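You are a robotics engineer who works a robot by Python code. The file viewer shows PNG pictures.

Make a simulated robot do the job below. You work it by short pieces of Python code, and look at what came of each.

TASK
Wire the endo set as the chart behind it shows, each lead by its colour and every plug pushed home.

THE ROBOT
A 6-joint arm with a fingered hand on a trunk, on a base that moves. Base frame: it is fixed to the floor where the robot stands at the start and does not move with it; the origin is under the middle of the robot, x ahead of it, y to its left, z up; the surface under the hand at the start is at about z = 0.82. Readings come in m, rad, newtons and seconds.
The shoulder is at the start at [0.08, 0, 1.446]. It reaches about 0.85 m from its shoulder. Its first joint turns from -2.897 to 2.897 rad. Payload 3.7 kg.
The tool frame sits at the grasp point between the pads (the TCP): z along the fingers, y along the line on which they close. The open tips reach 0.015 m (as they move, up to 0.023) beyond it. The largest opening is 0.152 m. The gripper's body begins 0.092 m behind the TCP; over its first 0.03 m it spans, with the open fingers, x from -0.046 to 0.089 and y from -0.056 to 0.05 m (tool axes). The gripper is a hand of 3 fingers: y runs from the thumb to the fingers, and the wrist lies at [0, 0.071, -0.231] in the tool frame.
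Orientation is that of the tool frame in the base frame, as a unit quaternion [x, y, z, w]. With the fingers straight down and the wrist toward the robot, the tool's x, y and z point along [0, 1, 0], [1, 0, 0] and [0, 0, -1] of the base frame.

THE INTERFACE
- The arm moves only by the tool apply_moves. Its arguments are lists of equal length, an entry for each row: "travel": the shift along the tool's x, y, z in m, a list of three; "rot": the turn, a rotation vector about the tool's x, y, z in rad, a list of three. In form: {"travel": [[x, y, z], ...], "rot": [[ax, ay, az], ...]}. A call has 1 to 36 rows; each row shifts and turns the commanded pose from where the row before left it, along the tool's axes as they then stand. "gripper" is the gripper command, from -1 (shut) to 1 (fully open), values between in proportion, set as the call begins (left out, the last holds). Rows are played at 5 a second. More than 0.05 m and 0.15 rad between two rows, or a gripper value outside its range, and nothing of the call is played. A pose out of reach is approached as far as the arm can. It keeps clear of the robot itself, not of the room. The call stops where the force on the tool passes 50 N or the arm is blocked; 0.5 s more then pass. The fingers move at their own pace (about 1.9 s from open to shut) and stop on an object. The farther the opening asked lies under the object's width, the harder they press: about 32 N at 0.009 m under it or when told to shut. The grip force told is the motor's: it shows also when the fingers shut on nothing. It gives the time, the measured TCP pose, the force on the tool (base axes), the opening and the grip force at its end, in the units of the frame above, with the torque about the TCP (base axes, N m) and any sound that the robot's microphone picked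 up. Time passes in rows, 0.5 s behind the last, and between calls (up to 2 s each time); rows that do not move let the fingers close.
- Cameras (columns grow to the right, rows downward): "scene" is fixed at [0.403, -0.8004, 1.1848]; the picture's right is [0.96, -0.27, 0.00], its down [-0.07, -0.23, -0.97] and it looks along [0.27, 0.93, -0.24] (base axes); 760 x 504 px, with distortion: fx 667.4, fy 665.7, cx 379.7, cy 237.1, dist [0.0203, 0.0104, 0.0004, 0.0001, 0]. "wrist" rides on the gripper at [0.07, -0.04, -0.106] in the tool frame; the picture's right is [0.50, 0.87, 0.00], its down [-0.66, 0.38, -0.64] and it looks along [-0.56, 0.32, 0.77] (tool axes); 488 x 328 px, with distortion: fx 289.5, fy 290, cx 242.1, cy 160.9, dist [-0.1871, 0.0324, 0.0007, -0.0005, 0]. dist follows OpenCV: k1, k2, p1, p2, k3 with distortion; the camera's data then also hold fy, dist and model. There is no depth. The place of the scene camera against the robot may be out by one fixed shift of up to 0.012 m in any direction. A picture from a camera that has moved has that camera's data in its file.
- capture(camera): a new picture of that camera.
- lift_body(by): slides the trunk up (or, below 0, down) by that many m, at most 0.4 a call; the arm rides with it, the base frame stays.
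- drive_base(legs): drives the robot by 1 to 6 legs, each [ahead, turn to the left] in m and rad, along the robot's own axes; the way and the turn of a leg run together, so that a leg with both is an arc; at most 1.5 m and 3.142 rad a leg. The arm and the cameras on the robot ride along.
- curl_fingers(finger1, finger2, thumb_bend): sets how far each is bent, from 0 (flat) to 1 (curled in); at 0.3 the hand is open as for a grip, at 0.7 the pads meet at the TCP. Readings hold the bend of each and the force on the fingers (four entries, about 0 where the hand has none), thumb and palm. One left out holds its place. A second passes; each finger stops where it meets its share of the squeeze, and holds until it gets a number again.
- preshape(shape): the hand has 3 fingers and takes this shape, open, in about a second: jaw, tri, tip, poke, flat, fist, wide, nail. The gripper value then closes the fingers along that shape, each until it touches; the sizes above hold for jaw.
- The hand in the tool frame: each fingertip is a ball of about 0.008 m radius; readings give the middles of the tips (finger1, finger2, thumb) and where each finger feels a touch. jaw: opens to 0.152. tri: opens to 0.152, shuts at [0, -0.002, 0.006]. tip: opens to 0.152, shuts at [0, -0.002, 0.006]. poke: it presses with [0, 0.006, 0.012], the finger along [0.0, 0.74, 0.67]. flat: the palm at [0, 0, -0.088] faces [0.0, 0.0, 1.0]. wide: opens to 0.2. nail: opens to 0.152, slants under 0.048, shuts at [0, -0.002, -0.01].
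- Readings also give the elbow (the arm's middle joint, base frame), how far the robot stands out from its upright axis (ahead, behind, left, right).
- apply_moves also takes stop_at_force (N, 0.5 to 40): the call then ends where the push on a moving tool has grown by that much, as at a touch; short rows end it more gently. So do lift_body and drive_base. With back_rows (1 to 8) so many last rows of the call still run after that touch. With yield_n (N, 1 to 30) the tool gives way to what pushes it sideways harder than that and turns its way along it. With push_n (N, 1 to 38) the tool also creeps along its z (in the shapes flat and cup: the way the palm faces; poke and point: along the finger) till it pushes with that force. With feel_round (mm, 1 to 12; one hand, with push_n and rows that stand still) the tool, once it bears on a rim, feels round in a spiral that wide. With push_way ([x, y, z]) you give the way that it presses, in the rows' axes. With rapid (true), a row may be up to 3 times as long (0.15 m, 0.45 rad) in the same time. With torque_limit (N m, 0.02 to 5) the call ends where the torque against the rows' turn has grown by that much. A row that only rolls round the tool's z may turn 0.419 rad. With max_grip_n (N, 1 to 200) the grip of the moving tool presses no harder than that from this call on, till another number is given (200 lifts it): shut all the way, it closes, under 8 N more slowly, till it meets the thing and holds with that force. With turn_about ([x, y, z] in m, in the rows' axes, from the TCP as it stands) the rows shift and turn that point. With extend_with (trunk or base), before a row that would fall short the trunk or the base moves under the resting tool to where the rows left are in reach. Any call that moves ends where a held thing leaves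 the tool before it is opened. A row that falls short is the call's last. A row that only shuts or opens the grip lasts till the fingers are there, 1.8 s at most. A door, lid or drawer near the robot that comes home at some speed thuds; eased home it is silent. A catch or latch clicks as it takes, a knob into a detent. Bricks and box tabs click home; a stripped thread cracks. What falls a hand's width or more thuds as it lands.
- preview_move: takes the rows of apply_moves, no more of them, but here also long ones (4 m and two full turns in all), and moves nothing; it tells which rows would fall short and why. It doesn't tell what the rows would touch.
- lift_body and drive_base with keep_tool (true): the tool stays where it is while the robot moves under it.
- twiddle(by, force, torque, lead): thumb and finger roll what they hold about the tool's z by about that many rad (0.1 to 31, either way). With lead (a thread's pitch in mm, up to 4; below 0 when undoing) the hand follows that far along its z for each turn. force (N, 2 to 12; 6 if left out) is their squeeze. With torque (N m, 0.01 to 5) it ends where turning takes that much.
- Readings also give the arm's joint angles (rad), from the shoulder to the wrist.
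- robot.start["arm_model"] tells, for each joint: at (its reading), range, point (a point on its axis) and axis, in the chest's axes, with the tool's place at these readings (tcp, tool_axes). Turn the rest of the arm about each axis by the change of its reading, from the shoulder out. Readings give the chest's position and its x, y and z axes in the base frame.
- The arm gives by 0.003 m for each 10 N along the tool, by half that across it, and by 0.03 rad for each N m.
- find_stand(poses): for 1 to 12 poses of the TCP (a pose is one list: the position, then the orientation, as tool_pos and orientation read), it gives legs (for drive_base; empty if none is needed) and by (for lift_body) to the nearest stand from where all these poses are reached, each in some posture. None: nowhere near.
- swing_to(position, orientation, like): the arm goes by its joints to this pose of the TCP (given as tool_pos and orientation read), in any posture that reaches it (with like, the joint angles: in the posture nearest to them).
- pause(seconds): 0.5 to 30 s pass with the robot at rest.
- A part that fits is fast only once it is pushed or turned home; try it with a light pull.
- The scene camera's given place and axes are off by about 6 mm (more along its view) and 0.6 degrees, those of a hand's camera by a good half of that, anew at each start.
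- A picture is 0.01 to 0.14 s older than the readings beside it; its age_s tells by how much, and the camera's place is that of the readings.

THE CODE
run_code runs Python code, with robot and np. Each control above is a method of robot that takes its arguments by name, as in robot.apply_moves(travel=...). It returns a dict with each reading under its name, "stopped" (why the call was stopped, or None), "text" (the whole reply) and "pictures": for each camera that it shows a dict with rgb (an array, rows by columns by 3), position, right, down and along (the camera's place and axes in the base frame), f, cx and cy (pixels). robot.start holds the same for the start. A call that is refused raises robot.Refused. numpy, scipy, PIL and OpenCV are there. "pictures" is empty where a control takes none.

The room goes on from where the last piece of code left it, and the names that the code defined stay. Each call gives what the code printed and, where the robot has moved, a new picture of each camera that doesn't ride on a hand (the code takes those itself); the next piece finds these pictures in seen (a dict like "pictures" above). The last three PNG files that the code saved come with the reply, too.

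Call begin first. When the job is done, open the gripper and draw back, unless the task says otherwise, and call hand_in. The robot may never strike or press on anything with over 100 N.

Request:
begin()

```text
The code runs in /workdir/runs/start0.
time_s: 0.0
tool_pos: [0.5376, 0.029, 0.9232]
orientation: [0.707, 0.707, 0.0, 0.0]
force: [-0.2, 0.0, -0.6]
wrist_torque: [0.0, -0.02, 0.02]
grip_width: 0.152
grasp_force: 0.1
shape: jaw
bend: [0.3, 0.3, 0.3]
finger forces: [0.0, 0.0, 0.0, 0.0, 0.0, 0.0]
fingertips: [[0.0735, 0.0419, 0.0061], [-0.0728, 0.0421, 0.006], [0.0006, -0.0844, 0.0059]]
joint angles: [-0.054, 0.876, 0.0, 0.436, 0.038, -2.011, 0.058]
elbow: [0.3641, 0.016, 1.2542]
trunk travel left (down, up): [-0.806, 0.034]
robot x, y, heading: [-0.0026, -0.0031, -0.0]
stands out: [0.66, 0.268, 0.304, 0.304]
chest position: [-0.0, 0.0001, 1.4448]
chest axes: [[1.0, 0.0, 0.0], [0.0, 1.0, 0.0], [0.0, 0.0, 1.0]]
at 0 s; pictures: scene
```

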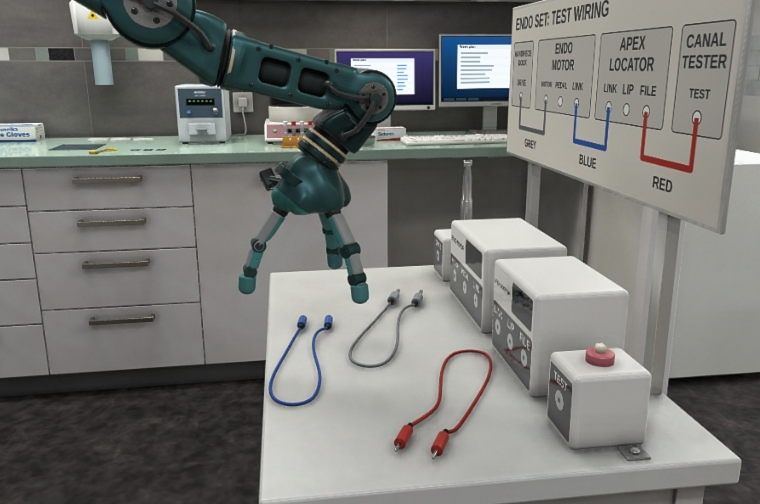

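```python
from PIL import Image
import pprint
s=robot.start
print({k:v for k,v in s.items() if k not in('pictures','text')})
print(s['pictures'].keys())
for c in ['scene','wrist']:
    r=robot.capture(camera=c)
    p=r['pictures'][c]
    print({k:v for k,v in p.items() if k!='rgb'})
    im=Image.fromarray(p['rgb']); im=im.resize((im.width*2,im.height*2),Image.LANCZOS); im.save(c+'.png')
```

```text
{'stopped': None, 'time_s': 0.0, 'tool_pos': [0.5376, 0.029, 0.9232], 'orientation': [0.707, 0.707, 0.0, 0.0], 'force': [-0.2, 0.0, -0.6], 'wrist_torque': [0.0, -0.02, 0.02], 'grip_width': 0.152, 'grasp_force': 0.1, 'shape': 'jaw', 'bend': [0.3, 0.3, 0.3], 'finger forces': [0.0, 0.0, 0.0, 0.0, 0.0, 0.0], 'fingertips': [[0.0735, 0.0419, 0.0061], [-0.0728, 0.0421, 0.006], [0.0006, -0.0844, 0.0059]], 'joint angles': [-0.054, 0.876, 0.0, 0.436, 0.038, -2.011, 0.058], 'elbow': [0.3641, 0.016, 1.2542], 'trunk travel left (down, up)': [-0.806, 0.034], 'robot x, y, heading': [-0.0026, -0.0031, -0.0], 'stands out': [0.66, 0.268, 0.304, 0.304], 'chest position': [-0.0, 0.0001, 1.4448], 'chest axes': [[1.0, 0.0, 0.0], [0.0, 1.0, 0.0], [0.0, 0.0, 1.0]], 'arm_model': {'at': [-0.05428, 0.87598, 0.0, 0.43703, 0.03857, -2.0101, 0.05812], 'range': [[-2.86234, 2.86234], [-1.15192, 2.16421], [0.0, 0.0], [0.03491, 2.56563], [-2.86234, 2.86234], [-2.00713, 0.95993], [-3.00197, 3.00197]], 'point': [[0.0799, 0.0, 0.0983], [0.0799, 0.0, 0.0001], [0.1585, 0.0043, -0.0655], [0.3641, 0.0154, -0.1915], [0.4361, 0.0193, -0.2468], [0.6079, 0.0287, -0.2922], [0.5629, 0.0287, -0.3458]], 'axis': [[0.0, 0.0, -1.0], [0.0543, -0.9985, 0.0], [0.0, 0.0, 0.0], [0.0543, -0.9985, 0.0], [0.9655, 0.0525, -0.255], [0.0444, -0.9983, -0.0373], [-0.6428, 0.0, -0.7661]], 'slides': [False, False, False, False, False, False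, False], 'tcp': [0.5372, 0.0287, -0.5227], 'tool_axes': [[0.0, 1.0, 0.0], [1.0, 0.0, 0.0], [0.0, 0.0, -1.0]]}}
dict_keys(['scene', 'wrist'])
{'position': array([ 0.403 , -0.8004,  1.1848]), 'right': array([ 0.9616, -0.2746,  0.    ]), 'down': array([-0.0664, -0.2326, -0.9703]), 'along': array([ 0.2664,  0.933 , -0.2419]), 'f': 667.4, 'cx': 379.7, 'cy': 237.1, 'fy': 665.7, 'dist': array([0.0203, 0.0104, 0.0004, 0.0001, 0.    ]), 'model': 'radial', 'age_s': 0.069}
{'position': array([0.4951, 0.0987, 1.0269]), 'right': array([0.8668, 0.4986, 0.    ]), 'down': array([ 0.3819, -0.664 ,  0.6429]), 'along': array([ 0.3205, -0.5573, -0.766 ]), 'f': 289.5, 'cx': 242.1, 'cy': 160.9, 'fy': 290.0, 'dist': array([-0.1871,  0.0324,  0.0007, -0.0005,  0.    ]), 'model': 'radial', 'age_s': 0.041}
at 0 s; pictures: scene.png, wrist.png
```

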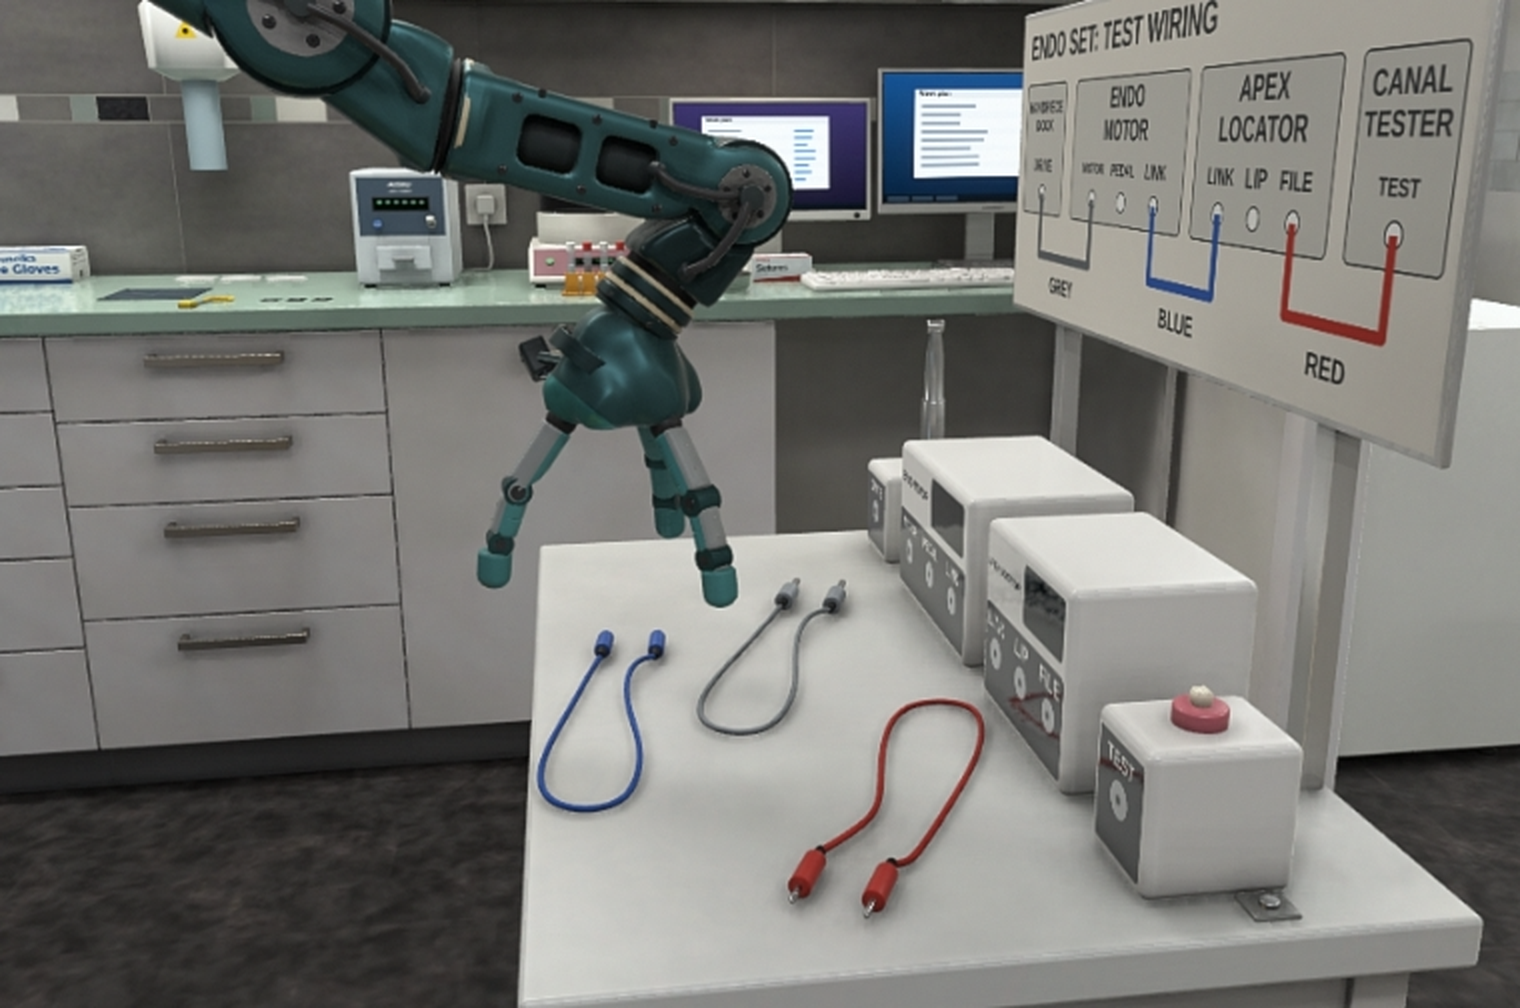

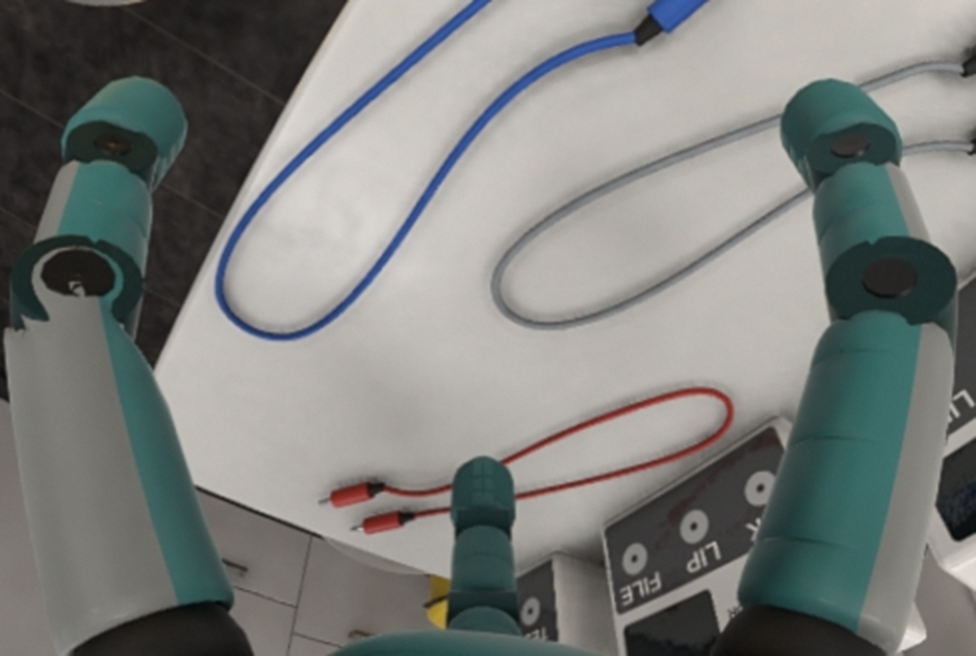

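```python
import cv2
from scipy.spatial.transform import Rotation as Rot
np.set_printoptions(precision=4,suppress=True,linewidth=150)
def K(p): return np.array([[p['f'],0,p['cx']],[0,p['fy'],p['cy']],[0,0,1.]])
def Rc(p): return np.array([p['right'],p['down'],p['along']]).T
def ray(p,u,v):
    x=cv2.undistortPointsIter(np.array([[[u,v]]],float),K(p),np.array(p['dist']),None,None,(3,50,1e-9))[0,0]
    d=Rc(p)@np.array([x[0],x[1],1]); return np.array(p['position']),d/np.linalg.norm(d)
def onz(p,u,v,z):
    o,d=ray(p,u,v); return o+d*(z-o[2])/d[2]
def onx(p,u,v,x):
    o,d=ray(p,u,v); return o+d*(x-o[0])/d[0]
def proj(p,X):
    X=np.atleast_2d(np.array(X,float)); Xc=(X-p['position'])@Rc(p)
    return cv2.projectPoints(Xc,np.zeros(3),np.zeros(3),K(p),np.array(p['dist']))[0][:,0]
def tri(obs):
    A=np.zeros((3,3));b=np.zeros(3)
    for p,u,v in obs:
        o,d=ray(p,u,v); M=np.eye(3)-np.outer(d,d); A+=M;b+=M@o
    X=np.linalg.solve(A,b)
    return X,[np.round(proj(p,X)[0]-[u,v],1) for p,u,v in obs]
def cap(c):
    return robot.capture(camera=c)['pictures'][c]
def save(p,name,scale=2,box=None,rot=0):
    im=Image.fromarray(p['rgb'])
    if box: im=im.crop(box)
    im=im.resize((int(im.width*scale),int(im.height*scale)),Image.BICUBIC)
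    if rot: im=im.rotate(rot,expand=True)
    im.save(name+'.png')
S0=cap('scene'); W0=cap('wrist')
for n,(u,v) in dict(b1=(604,644),b2=(657,643),g1=(787,596),g2=(835,599),r1=(807,873),r2=(880,886),c1=(521,1000),c2=(541,547),c3=(1479,918)).items():
    print(n,onz(S0,u/2,v/2,0.827))
for n,(u,v) in dict(test=(1096,835),test2=(1143,896),test3=(1290,884),ap1=(985,688),ap2=(1063,793),en1=(901,572),en2=(966,666),dock=(868,542),dock2=(888,562)).items():
    print(n,onz(S0,u/2,v/2,0.82))
print(tri([(S0,807/2,873/2),(W0,352/2,494/2)]),tri([(S0,880/2,886/2),(W0,383/2,522/2)]))
print(tri([(S0,1047/2,715/2),(W0,635/2,558/2)]),tri([(S0,1020/2,684/2),(W0,694/2,526/2)]),tri([(S0,995/2,654/2),(W0,760/2,488/2)]),tri([(S0,1119/2,800/2),(W0,531/2,611/2)]))
save(S0,'a',5,(420,150,700,470))
save(S0,'b',6,(260,270,450,470))
```

```text
b1 [0.546  0.1151 0.827 ]
b2 [0.5837 0.1063 0.827 ]
g1 [0.7062 0.1801 0.827 ]
g2 [0.7412 0.1625 0.827 ]
r1 [ 0.5919 -0.2261  0.827 ]
r2 [ 0.6229 -0.2474  0.827 ]
c1 [ 0.4428 -0.2893  0.827 ]
c2 [0.531  0.3706 0.827 ]
c3 [ 0.8854 -0.3486  0.827 ]
test [ 0.7578 -0.2205  0.82  ]
test2 [ 0.7496 -0.2804  0.82  ]
test3 [ 0.827  -0.2902  0.82  ]
ap1 [ 0.7867 -0.0209  0.82  ]
ap2 [ 0.764  -0.1725  0.82  ]
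en1 [0.8265 0.2327 0.82  ]
en2 [0.7908 0.0191 0.82  ]
dock [0.8303 0.3252 0.82  ]
dock2 [0.826  0.2626 0.82  ]
(array([ 0.5868, -0.2219,  0.8216]), [array([-6.1,  3.4]), array([4.1, 3.5])]) (array([ 0.6179, -0.2444,  0.8215]), [array([-5.9,  4.1]), array([3.7, 3.5])])
(array([ 0.7577, -0.1539,  0.8554]), [array([-3.1,  4.6]), array([3.1, 4. ])]) (array([ 0.7646, -0.1065,  0.8548]), [array([-2.7,  4.2]), array([3.2, 4. ])]) (array([ 0.7711, -0.0582,  0.8552]), [array([-2.6,  4.1]), array([3.6, 4.3])]) (array([ 0.7439, -0.2563,  0.8552]), [array([-3.7,  5.1]), array([2.5, 3.5])])
at 0 s; pictures: a.png, b.png
```

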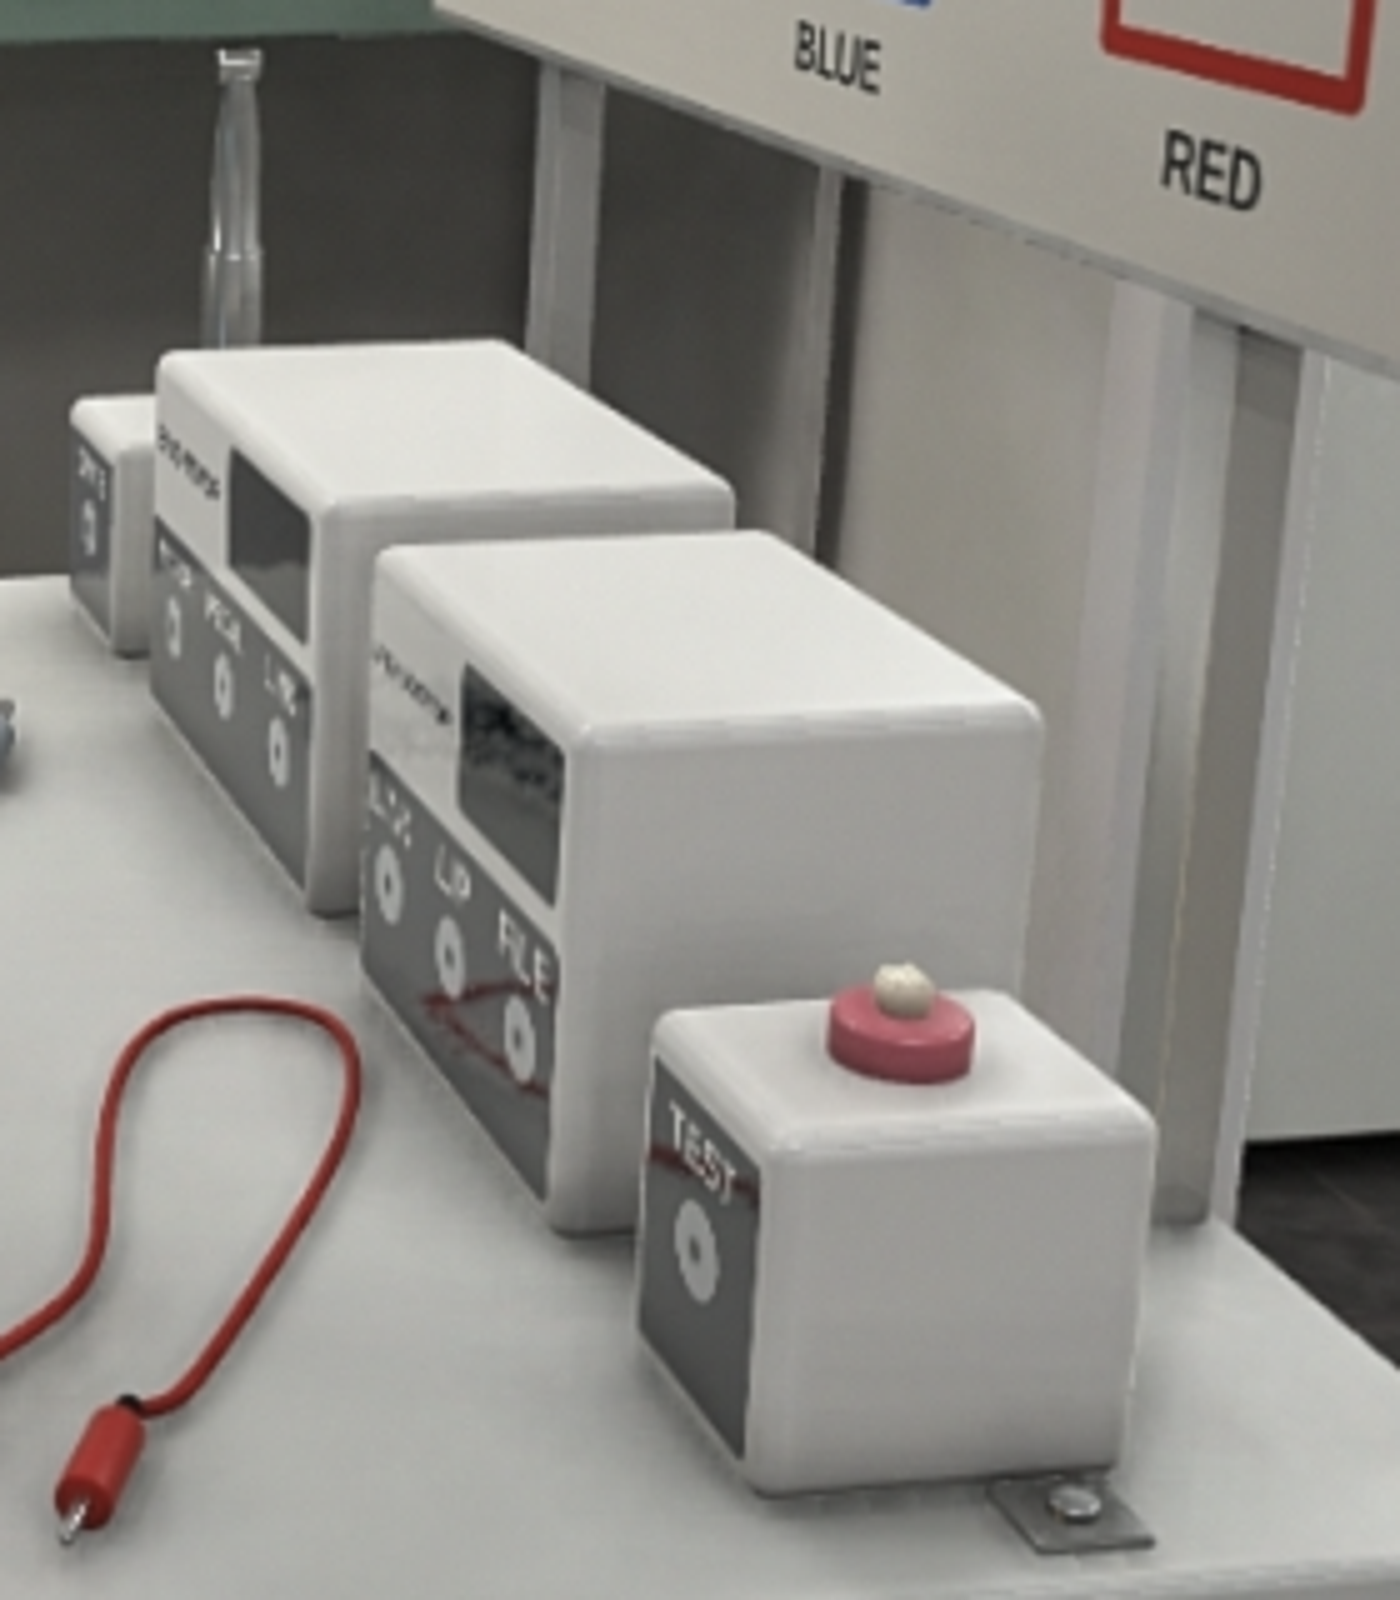

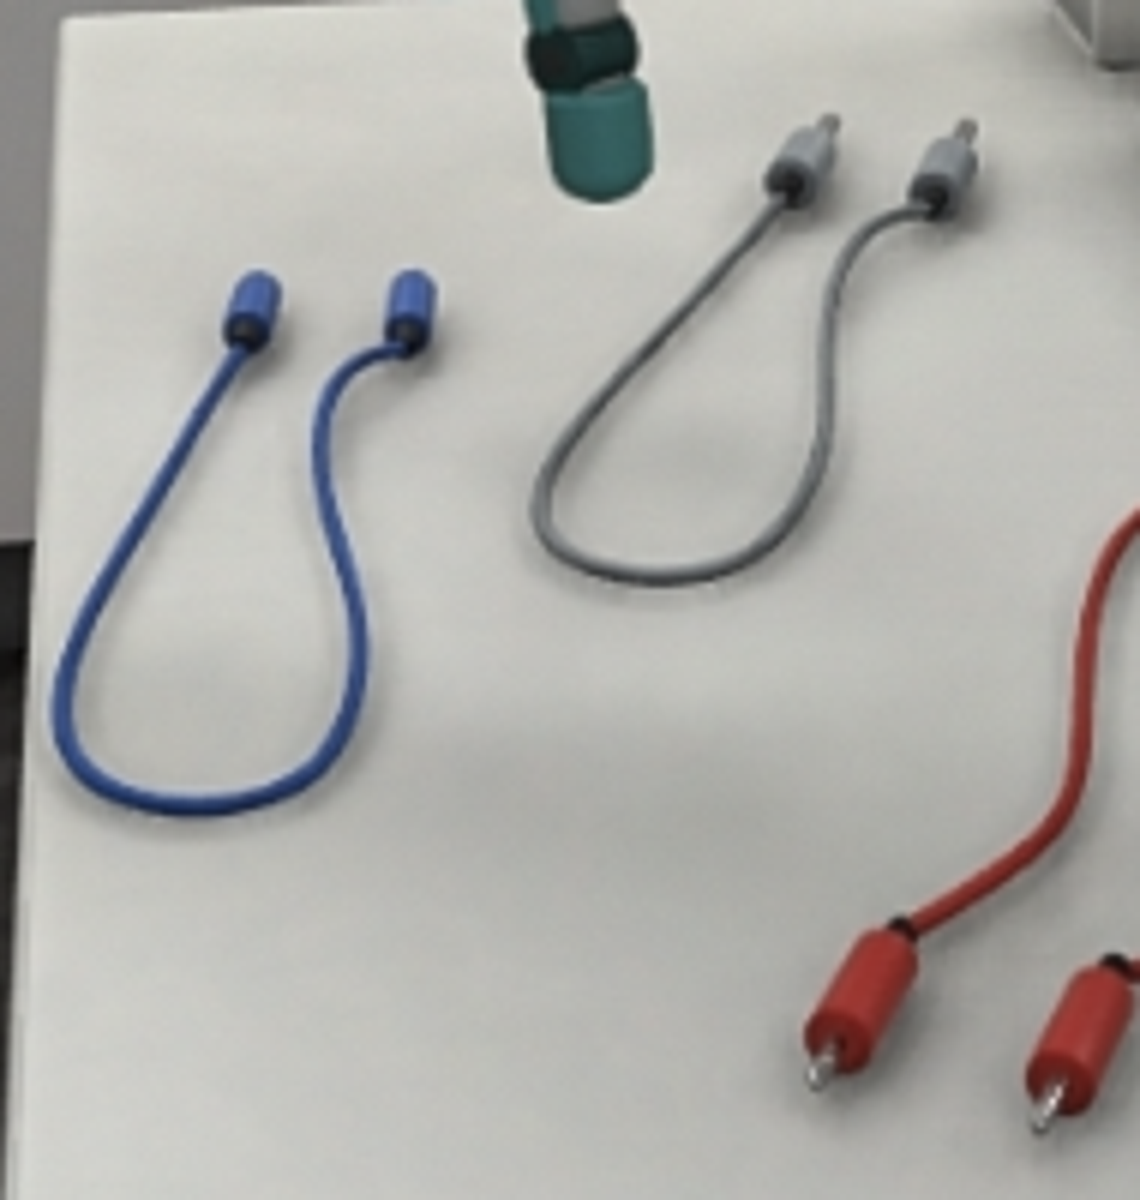

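```python
last=[robot.start]
def brief(r):
    last[0]=r
    print('stop',r['stopped'],'pos',r['tool_pos'],'q',r['orientation'],'F',r['force'],'T',r['wrist_torque'],'w',r['grip_width'],'gf',r['grasp_force'])
def grip(g,n=5,**k):
    r=robot.apply_moves(travel=[[0,0,0]]*n,rot=[[0,0,0]]*n,gripper=g,**k); last[0]=r; return r
r=robot.preshape(shape='nail'); print(r['text'])
for g in [-0.2,-0.4,-0.55,-0.7,-0.85,-1]:
    r=grip(g,4); print(g,r['grip_width'],r['bend'],r['fingertips'])
    if g==-0.55:
        save(cap('wrist'),'w1'); save(cap('scene'),'s1',5,(220,120,420,340))
save(cap('wrist'),'w2')
print(r['text'])
```

```text
time_s: 0.9
tool_pos: [0.5376, 0.029, 0.9233]
orientation: [0.707, 0.707, 0.0, 0.0]
force: [-0.2, -0.3, 0.2]
wrist_torque: [-0.03, -0.01, 0.01]
grip_width: 0.152
grasp_force: 0.1
shape: nail
bend: [0.3, 0.3, 0.3]
finger forces: [0.1, 0.0, 0.1, 0.1, 0.0, 0.0]
fingertips: [[0.0735, 0.0419, 0.0061], [-0.0728, 0.0421, 0.006], [0.0006, -0.0844, 0.0059]]
joint angles: [-0.054, 0.876, 0.0, 0.436, 0.038, -2.011, 0.058]
elbow: [0.3641, 0.016, 1.2542]
trunk travel left (down, up): [-0.806, 0.034]
robot x, y, heading: [-0.0026, -0.0031, -0.0]
stands out: [0.66, 0.268, 0.304, 0.304]
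chest position: [-0.0, 0.0001, 1.4448]
chest axes: [[1.0, 0.0, -0.0001], [0.0, 1.0, 0.0], [0.0001, 0.0, 1.0]]
-0.2 0.0599 [0.56, 0.56, 0.46] [[0.0336, 0.0187, -0.0011], [-0.033, 0.0185, -0.0011], [-0.0002, -0.0388, -0.0009]]
-0.4 0.0438 [0.63, 0.63, 0.49] [[0.0268, 0.0155, -0.0095], [-0.0268, 0.0154, -0.0103], [0.0001, -0.0313, -0.0093]]
-0.55 0.034 [0.66, 0.66, 0.53] [[0.021, 0.0134, -0.0103], [-0.0221, 0.0127, -0.0098], [0.0, -0.0248, -0.01]]
-0.7 0.0219 [0.7, 0.7, 0.56] [[0.0176, 0.0107, -0.0095], [-0.0173, 0.0092, -0.0103], [0.0002, -0.0207, -0.0101]]
-0.85 0.0104 [0.73, 0.73, 0.59] [[0.0128, 0.0069, -0.0102], [-0.0118, 0.0077, -0.0098], [0.0006, -0.0135, -0.0104]]
-1 0.0001 [0.76, 0.76, 0.9] [[0.0056, 0.0033, -0.0096], [-0.0063, 0.0034, -0.0106], [-0.0001, -0.0056, -0.0106]]
time_s: 10.9
tool_pos: [0.5376, 0.029, 0.9232]
orientation: [0.707, 0.707, 0.0, 0.0]
force: [-0.2, 0.1, 0.0]
mean force: [-0.27, -0.03, -0.01]
wrist_torque: [0.0, -0.02, 0.04]
grip_width: 0.0001
grasp_force: 31.9
shape: nail
bend: [0.76, 0.76, 0.9]
finger forces: [0.1, 0.0, 0.1, 0.1, 0.0, 0.1]
fingertips: [[0.0056, 0.0033, -0.0096], [-0.0063, 0.0034, -0.0106], [-0.0001, -0.0056, -0.0106]]
joint angles: [-0.054, 0.876, 0.0, 0.436, 0.038, -2.011, 0.058]
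elbow: [0.3641, 0.016, 1.2542]
joints allow a turn about the tool's z of: [2.967, -2.967]
trunk travel left (down, up): [-0.806, 0.034]
robot x, y, heading: [-0.0026, -0.0031, -0.0]
stands out: [0.66, 0.268, 0.304, 0.304]
chest position: [-0.0, 0.0001, 1.4448]
chest axes: [[1.0, 0.0, -0.0001], [0.0, 1.0, 0.0], [0.0001, 0.0, 1.0]]
at 11 s; pictures: scene, w1.png, s1.png, w2.png
```

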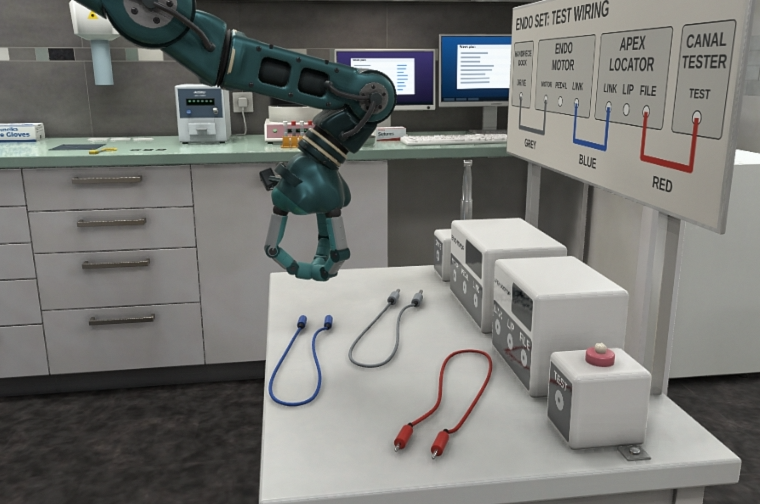

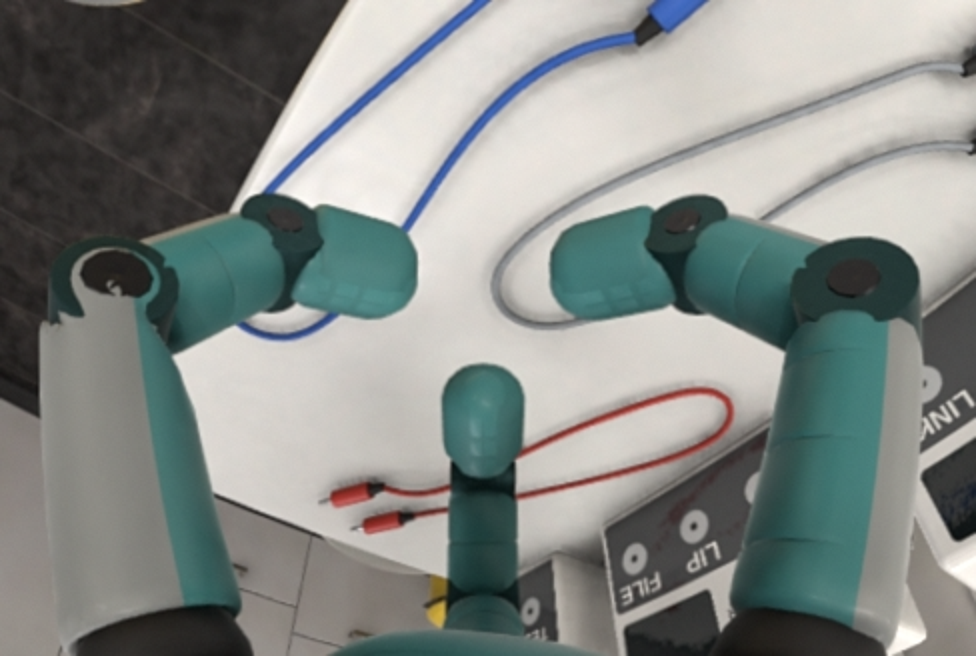

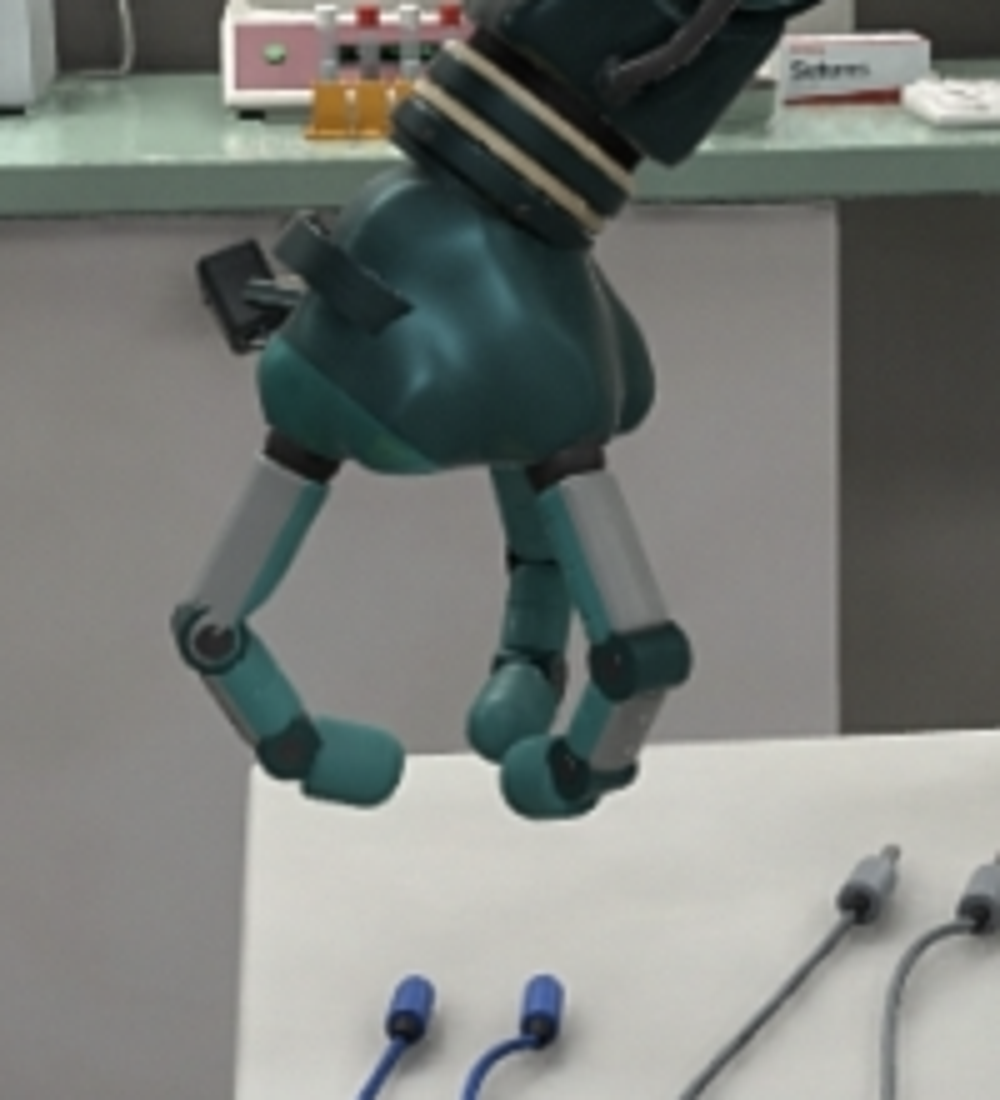

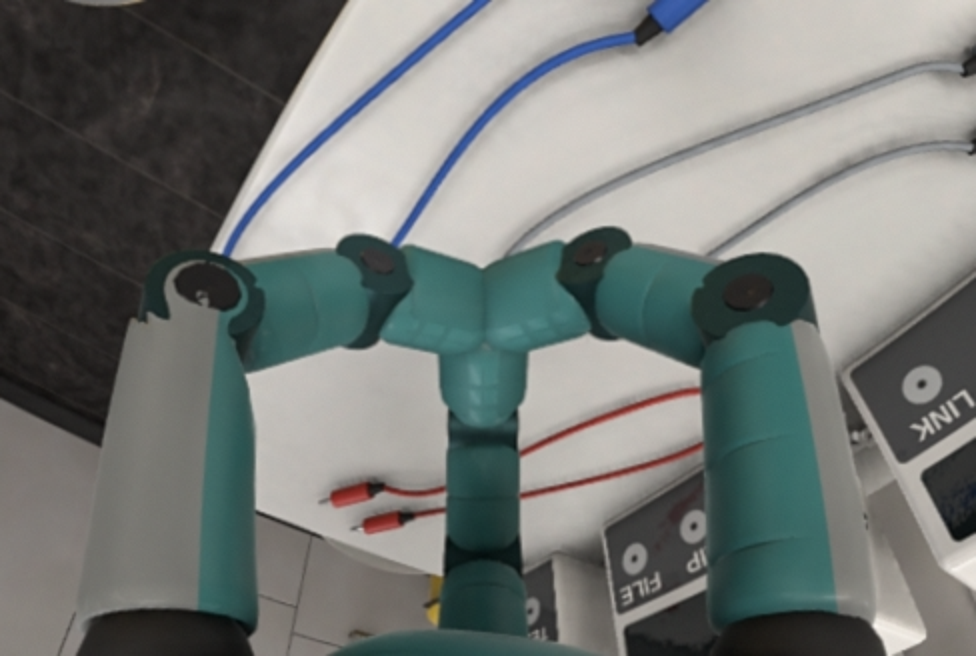

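```python
ims=[]
for sh in ['tip','jaw']:
    r=robot.preshape(shape=sh)
    for g in [-0.4,-0.6,-0.8,-1]:
        r=grip(g,6); print(sh,g,r['grip_width'],r['bend'],r['fingertips'])
        if g in(-0.6,-0.8,-1):
            w=cap('wrist')['rgb']; s=cap('scene')['rgb'][170:320,240:380]
            s=cv2.resize(s,(306*1,328),interpolation=cv2.INTER_CUBIC)
            ims.append(np.hstack([w,s]))
Image.fromarray(np.hstack([np.vstack(ims[:3]),np.vstack(ims[3:])])).save('a.png')
```

```text
tip -0.4 0.0456 [0.58, 0.58, 0.58] [[0.0269, 0.0152, 0.0057], [-0.0256, 0.0154, 0.0063], [0.0005, -0.0315, 0.0055]]
tip -0.6 0.0309 [0.62, 0.62, 0.61] [[0.0195, 0.0124, 0.0058], [-0.0199, 0.0121, 0.0065], [0.0006, -0.0237, 0.0063]]
tip -0.8 0.0145 [0.66, 0.67, 0.66] [[0.014, 0.0077, 0.0059], [-0.0131, 0.0079, 0.0058], [-0.0006, -0.015, 0.0058]]
tip -1 0.0 [0.71, 0.71, 0.7] [[0.005, 0.0028, 0.0053], [-0.0051, 0.0027, 0.0057], [-0.0004, -0.0061, 0.006]]
jaw -0.4 0.0449 [0.58, 0.58, 0.58] [[0.0271, 0.0147, 0.0061], [-0.0273, 0.0151, 0.0063], [0.0004, -0.0311, 0.0058]]
jaw -0.6 0.0309 [0.62, 0.62, 0.62] [[0.0201, 0.0113, 0.0057], [-0.0196, 0.0111, 0.0062], [0.0002, -0.0225, 0.0061]]
jaw -0.8 0.0141 [0.66, 0.66, 0.66] [[0.0136, 0.0084, 0.006], [-0.0131, 0.0082, 0.0061], [0.0001, -0.0162, 0.006]]
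jaw -1 0.0001 [0.71, 0.71, 0.7] [[0.005, 0.003, 0.0066], [-0.0057, 0.0029, 0.0052], [-0.0001, -0.0064, 0.0061]]
at 30 s; pictures: scene, a.png
```

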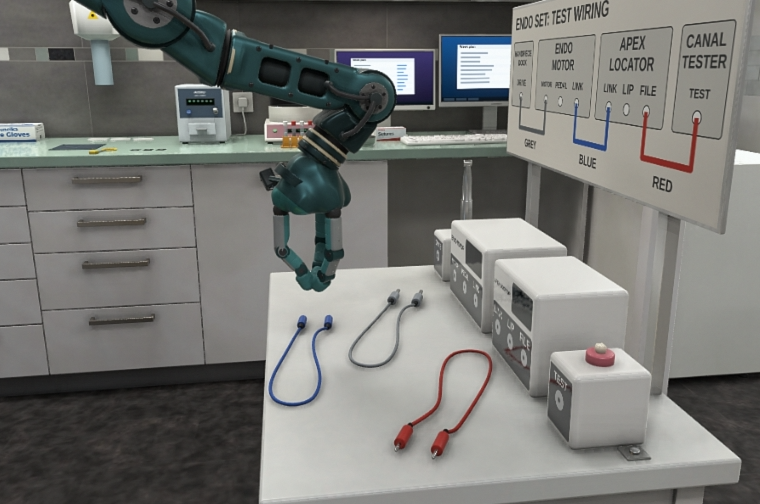

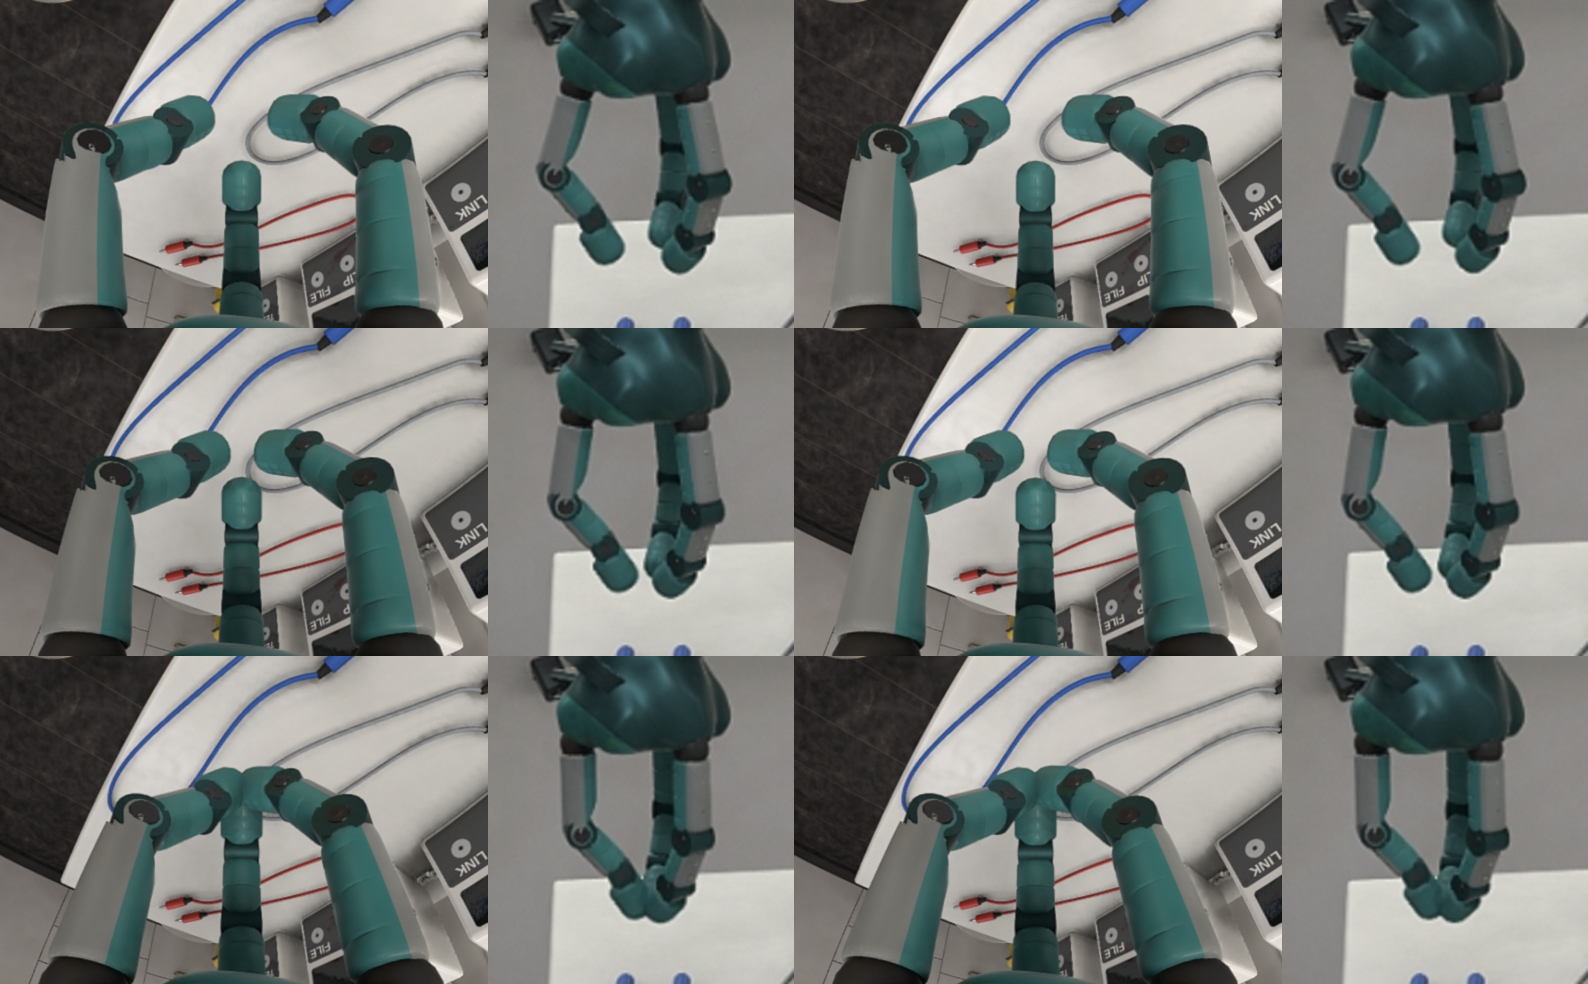

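```python
ims=[]
def snap():
    w=cap('wrist')['rgb']; s=cap('scene')['rgb'][170:320,230:370]
    s=cv2.resize(s,(306*1,328),interpolation=cv2.INTER_CUBIC)
    return np.hstack([w,s])
r=grip(-0.4,5)
r=robot.curl_fingers(finger1=0.6,finger2=0.6,thumb_bend=0.6)
print(r['text'])
for t in [0.0,0.15,0.7,0.8,0.9,1.0]:
    r=robot.curl_fingers(thumb_bend=t); r=robot.pause(seconds=1)
    print(t,r['grip_width'],r['bend'],r['fingertips'],r['finger forces'])
    ims.append(snap())
Image.fromarray(np.hstack([np.vstack(ims[:3]),np.vstack(ims[3:])])).save('a.png')
```

```text
time_s: 33.1
tool_pos: [0.5376, 0.029, 0.9232]
orientation: [0.707, 0.707, 0.0, 0.0]
force: [0.4, 0.0, -0.2]
mean force: [-0.02, -0.23, -0.02]
wrist_torque: [0.0, 0.0, 0.0]
grip_width: 0.0323
grasp_force: 0.0
shape: fingers
bend: [0.6, 0.6, 0.6]
finger forces: [0.0, 0.0, 0.0, 0.0, 0.1, 0.0]
fingertips: [[0.0244, 0.014, 0.0058], [-0.0237, 0.0144, 0.0053], [-0.0001, -0.0272, 0.0061]]
joint angles: [-0.054, 0.876, 0.0, 0.436, 0.038, -2.011, 0.058]
elbow: [0.3641, 0.016, 1.2542]
trunk travel left (down, up): [-0.806, 0.034]
robot x, y, heading: [-0.0026, -0.0031, -0.0]
stands out: [0.66, 0.268, 0.304, 0.304]
chest position: [-0.0, 0.0001, 1.4448]
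chest axes: [[1.0, 0.0, -0.0001], [0.0, 1.0, 0.0], [0.0001, 0.0, 1.0]]
0.0 0.1257 [0.6, 0.6, 0.11] [[0.0244, 0.014, 0.0058], [-0.0237, 0.0144, 0.0053], [0.0001, -0.122, -0.0201]] [0.0, 0.0, 0.0, 0.0, 0.0, 0.1]
0.15 0.1088 [0.6, 0.6, 0.23] [[0.0244, 0.014, 0.0058], [-0.0237, 0.0144, 0.0053], [0.0001, -0.1069, -0.0057]] [0.0, 0.0, 0.0, 0.0, 0.1, 0.0]
0.7 0.0179 [0.6, 0.6, 0.7] [[0.0244, 0.014, 0.0058], [-0.0237, 0.0144, 0.0053], [0.0001, -0.0076, 0.0059]] [0.0, 0.1, 0.1, 0.0, 0.0, 0.0]
0.8 0.0161 [0.6, 0.6, 0.85] [[0.0244, 0.014, 0.0058], [-0.0237, 0.0144, 0.0053], [-0.0004, 0.0127, -0.0125]] [0.1, 0.0, 0.0, 0.0, 0.0, 0.1]
0.9 0.023 [0.6, 0.6, 0.92] [[0.0244, 0.014, 0.0058], [-0.0237, 0.0144, 0.0053], [0.0, 0.0223, -0.0221]] [0.0, 0.0, 0.1, 0.0, 0.0, 0.0]
1.0 0.0391 [0.6, 0.6, 1.0] [[0.0244, 0.014, 0.0058], [-0.0237, 0.0144, 0.0053], [0.0005, 0.0301, -0.0399]] [0.0, 0.0, 0.1, 0.0, 0.0, 0.0]
at 46 s; pictures: scene, a.png
```

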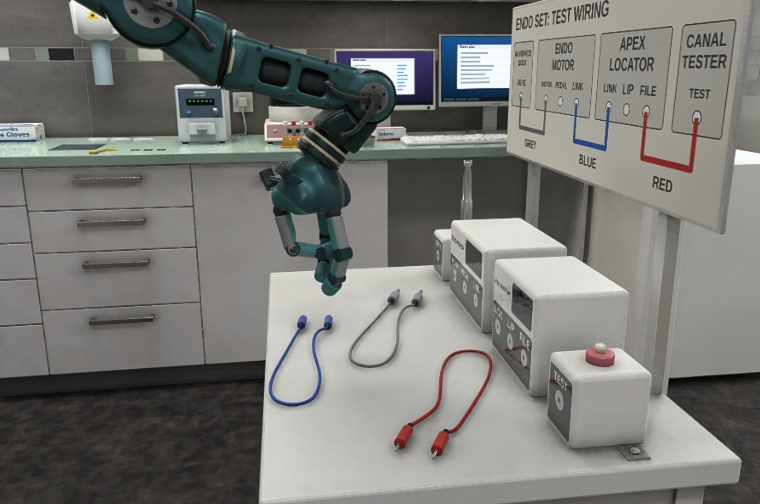

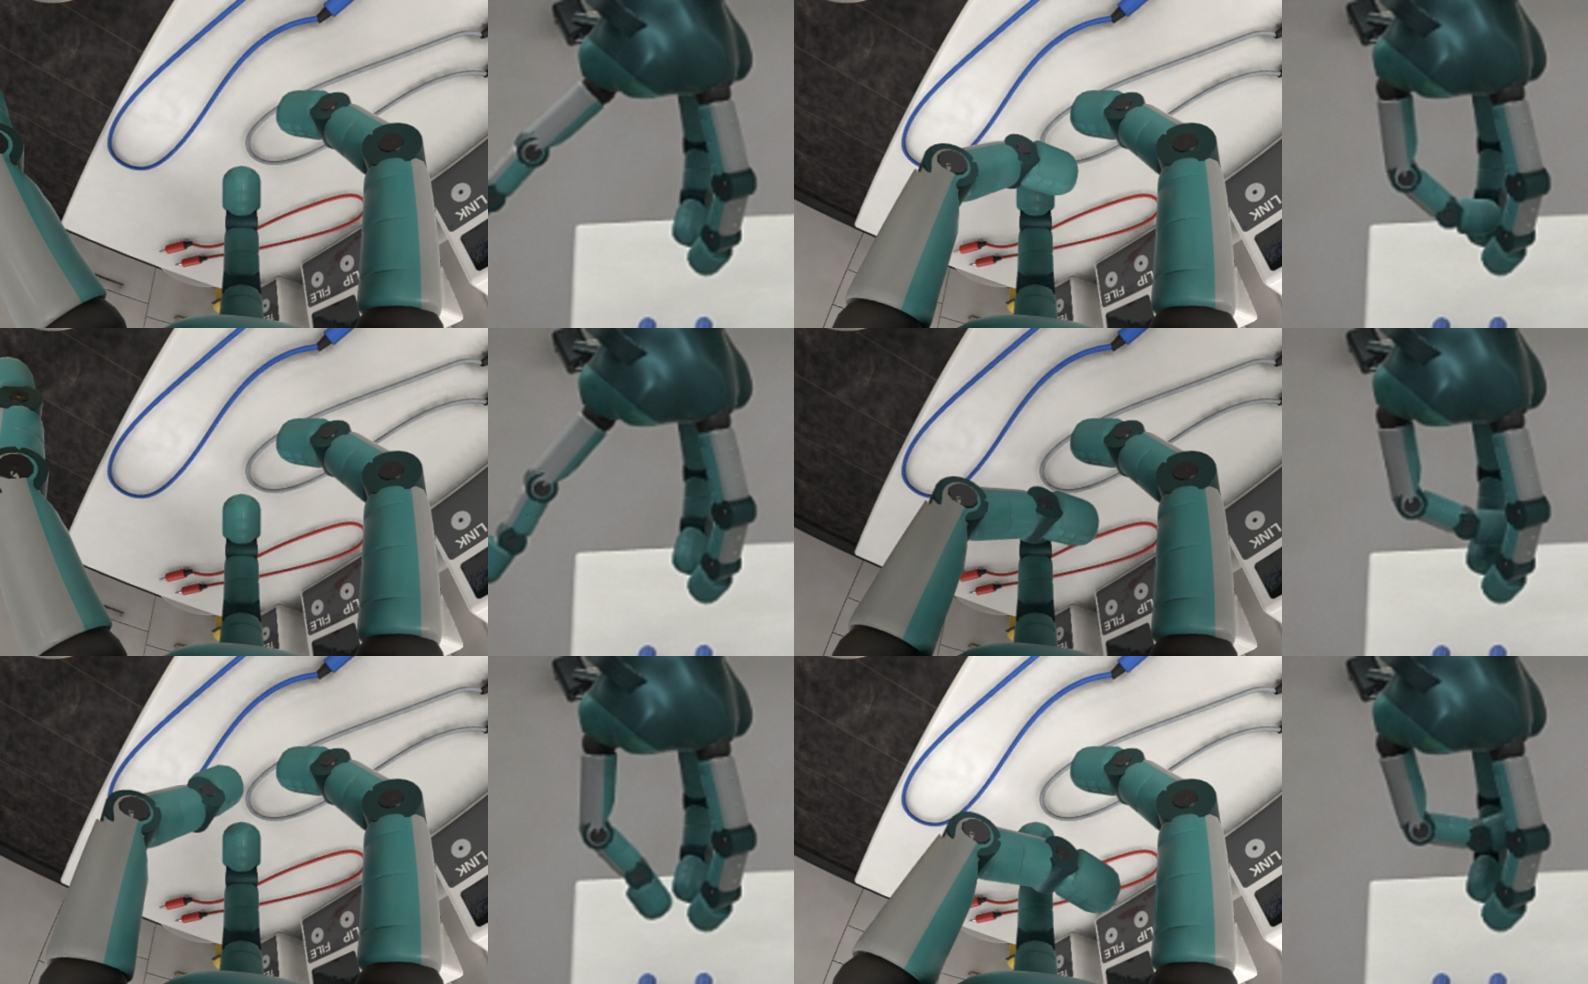

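```python
from scipy.optimize import least_squares
AM=robot.start['arm_model']; q0=np.array(AM['at']); JP=np.array(AM['point']); JA=np.array(AM['axis']); JR=np.array(AM['range'])
IDX=[0,1,3,4,5,6]
def fk(q):
    R=np.eye(3);t=np.zeros(3);pts=[]
    for i in IDX:
        pts.append(R@JP[i]+t)
        Ri=Rot.from_rotvec(JA[i]/np.linalg.norm(JA[i])*(q[i]-q0[i])).as_matrix()
        t=R@(JP[i]-Ri@JP[i])+t; R=R@Ri
    return R@np.array(AM['tcp'])+t, R@np.array(AM['tool_axes']).T, pts
def ik(p,R,chest,seed,hd=0):
    Rz=Rot.from_euler('z',hd).as_matrix()
    pl=Rz.T@(np.array(p)-chest); Rl=Rz.T@R
    def f(x):
        q=np.zeros(7);q[IDX]=x;a,b,_=fk(q)
        return np.r_[a-pl,0.2*Rot.from_matrix(b@Rl.T).as_rotvec()]
    x0=np.clip(np.array(seed)[IDX],JR[IDX,0]+1e-3,JR[IDX,1]-1e-3)
    s=least_squares(f,x0,bounds=(JR[IDX,0],JR[IDX,1]),max_nfev=60)
    q=np.zeros(7);q[IDX]=s.x
    return q,np.linalg.norm(s.fun)
def Rg(az,t,sgn):
    # plug axis azimuth az (deg), lean t (deg); sgn=+1: pin toward tool +y, -1: toward tool -y
    a=np.radians(az);t=np.radians(t)
    d=np.array([np.cos(a),np.sin(a),0]);up=np.array([0,0,1.])
    z=d*np.sin(t)-up*np.cos(t); y=sgn*(d*np.cos(t)+up*np.sin(t)); x=np.cross(y,z)
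    return np.array([x,y,z]).T
tg=dict(drive=([.81,.29,.857],-7.6),motor=([.80,.17,.857],-7.6),link=([.76,-.06,.857],-7.6),test=([.73,-.255,.857],-7.6),
 b1=([.546,.115,.828],80),g2=([.741,.16,.828],60),r1=([.59,-.226,.828],-120))
for sgn,t in[(1,35),(-1,30)]:
  for ch in [(0.1,0,1.35),(0.12,0,1.25)]:
    print(sgn,t,ch)
    for n,(p,az) in tg.items():
        res=[]
        for seed in ([0,.7,0,.7,0,-1.2,0],[0,.7,0,.7,0,-.3,2.8],[0,.7,0,.7,0,-.3,-2.8],[0,.7,0,.7,1.5,-1,1.5],[0,.7,0,.7,-1.5,-1,-1.5],[0,.7,0,.7,1.5,-1,-1.5],[0,.7,0,.7,-1.5,-1,1.5]):
            q,e=ik(p,Rg(az,t,sgn),np.array(ch),seed)
            if e<1e-3 and not any(np.allclose(q,x,atol=0.05) for x in res): res.append(q)
        print('  ',n,[np.round(x[IDX],2).tolist() for x in res])
```

```text
1 35 (0.1, 0, 1.35)
   drive []
   motor []
   link [[0.1, 0.7, 0.91, 0.0, -1.7, 0.03]]
   test [[0.48, 0.85, 0.6, -0.03, -1.54, -0.34]]
   b1 [[-0.12, 0.18, 1.67, -0.09, -1.87, -1.3]]
   g2 [[-0.18, 0.97, 0.24, -0.07, -1.26, -0.84]]
   r1 [[0.35, 0.57, 1.05, 0.09, -1.6, 1.75]]
1 35 (0.12, 0, 1.25)
   drive []
   motor [[-0.33, 0.92, 0.84, 0.04, -1.84, 0.47]]
   link []
   test [[0.49, 0.76, 1.17, -0.03, -2.01, -0.37]]
   b1 []
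   g2 [[-0.19, 0.72, 1.13, -0.07, -1.91, -0.88]]
   r1 [[0.36, 0.54, 1.48, 0.09, -2.0, 1.77]]
-1 30 (0.1, 0, 1.35)
   drive []
   motor [[-0.41, 0.64, 0.77, -1.16, -0.56, -1.84], [-0.41, 0.64, 0.77, 1.98, 0.56, 1.31]]
   link []
   test [[0.55, 0.45, 1.12, -2.29, 0.54, -0.92], [0.55, 0.45, 1.12, 0.85, -0.54, 2.22]]
   b1 [[0.17, 0.13, 1.49, 1.22, -1.58, 1.61]]
   g2 [[-0.02, 0.63, 0.67, 1.32, -0.98, 1.48]]
   r1 []
-1 30 (0.12, 0, 1.25)
   drive [[-0.62, 0.82, 0.81, -1.04, -0.85, -1.98], [-0.62, 0.82, 0.81, 2.1, 0.84, 1.16]]
   motor [[-0.43, 0.54, 1.33, -0.72, -0.85, -2.4]]
   link []
   test [[0.58, 0.41, 1.56, 0.56, -0.87, 2.59]]
   b1 [[0.18, 0.1, 1.91, 1.26, -1.72, 1.98]]
   g2 [[-0.02, 0.49, 1.32, 1.07, -1.17, 2.01]]
   r1 [[0.15, 0.59, 1.13, -1.26, -1.97, -1.59]]
at 46 s; pictures: none, as the robot has not moved
```

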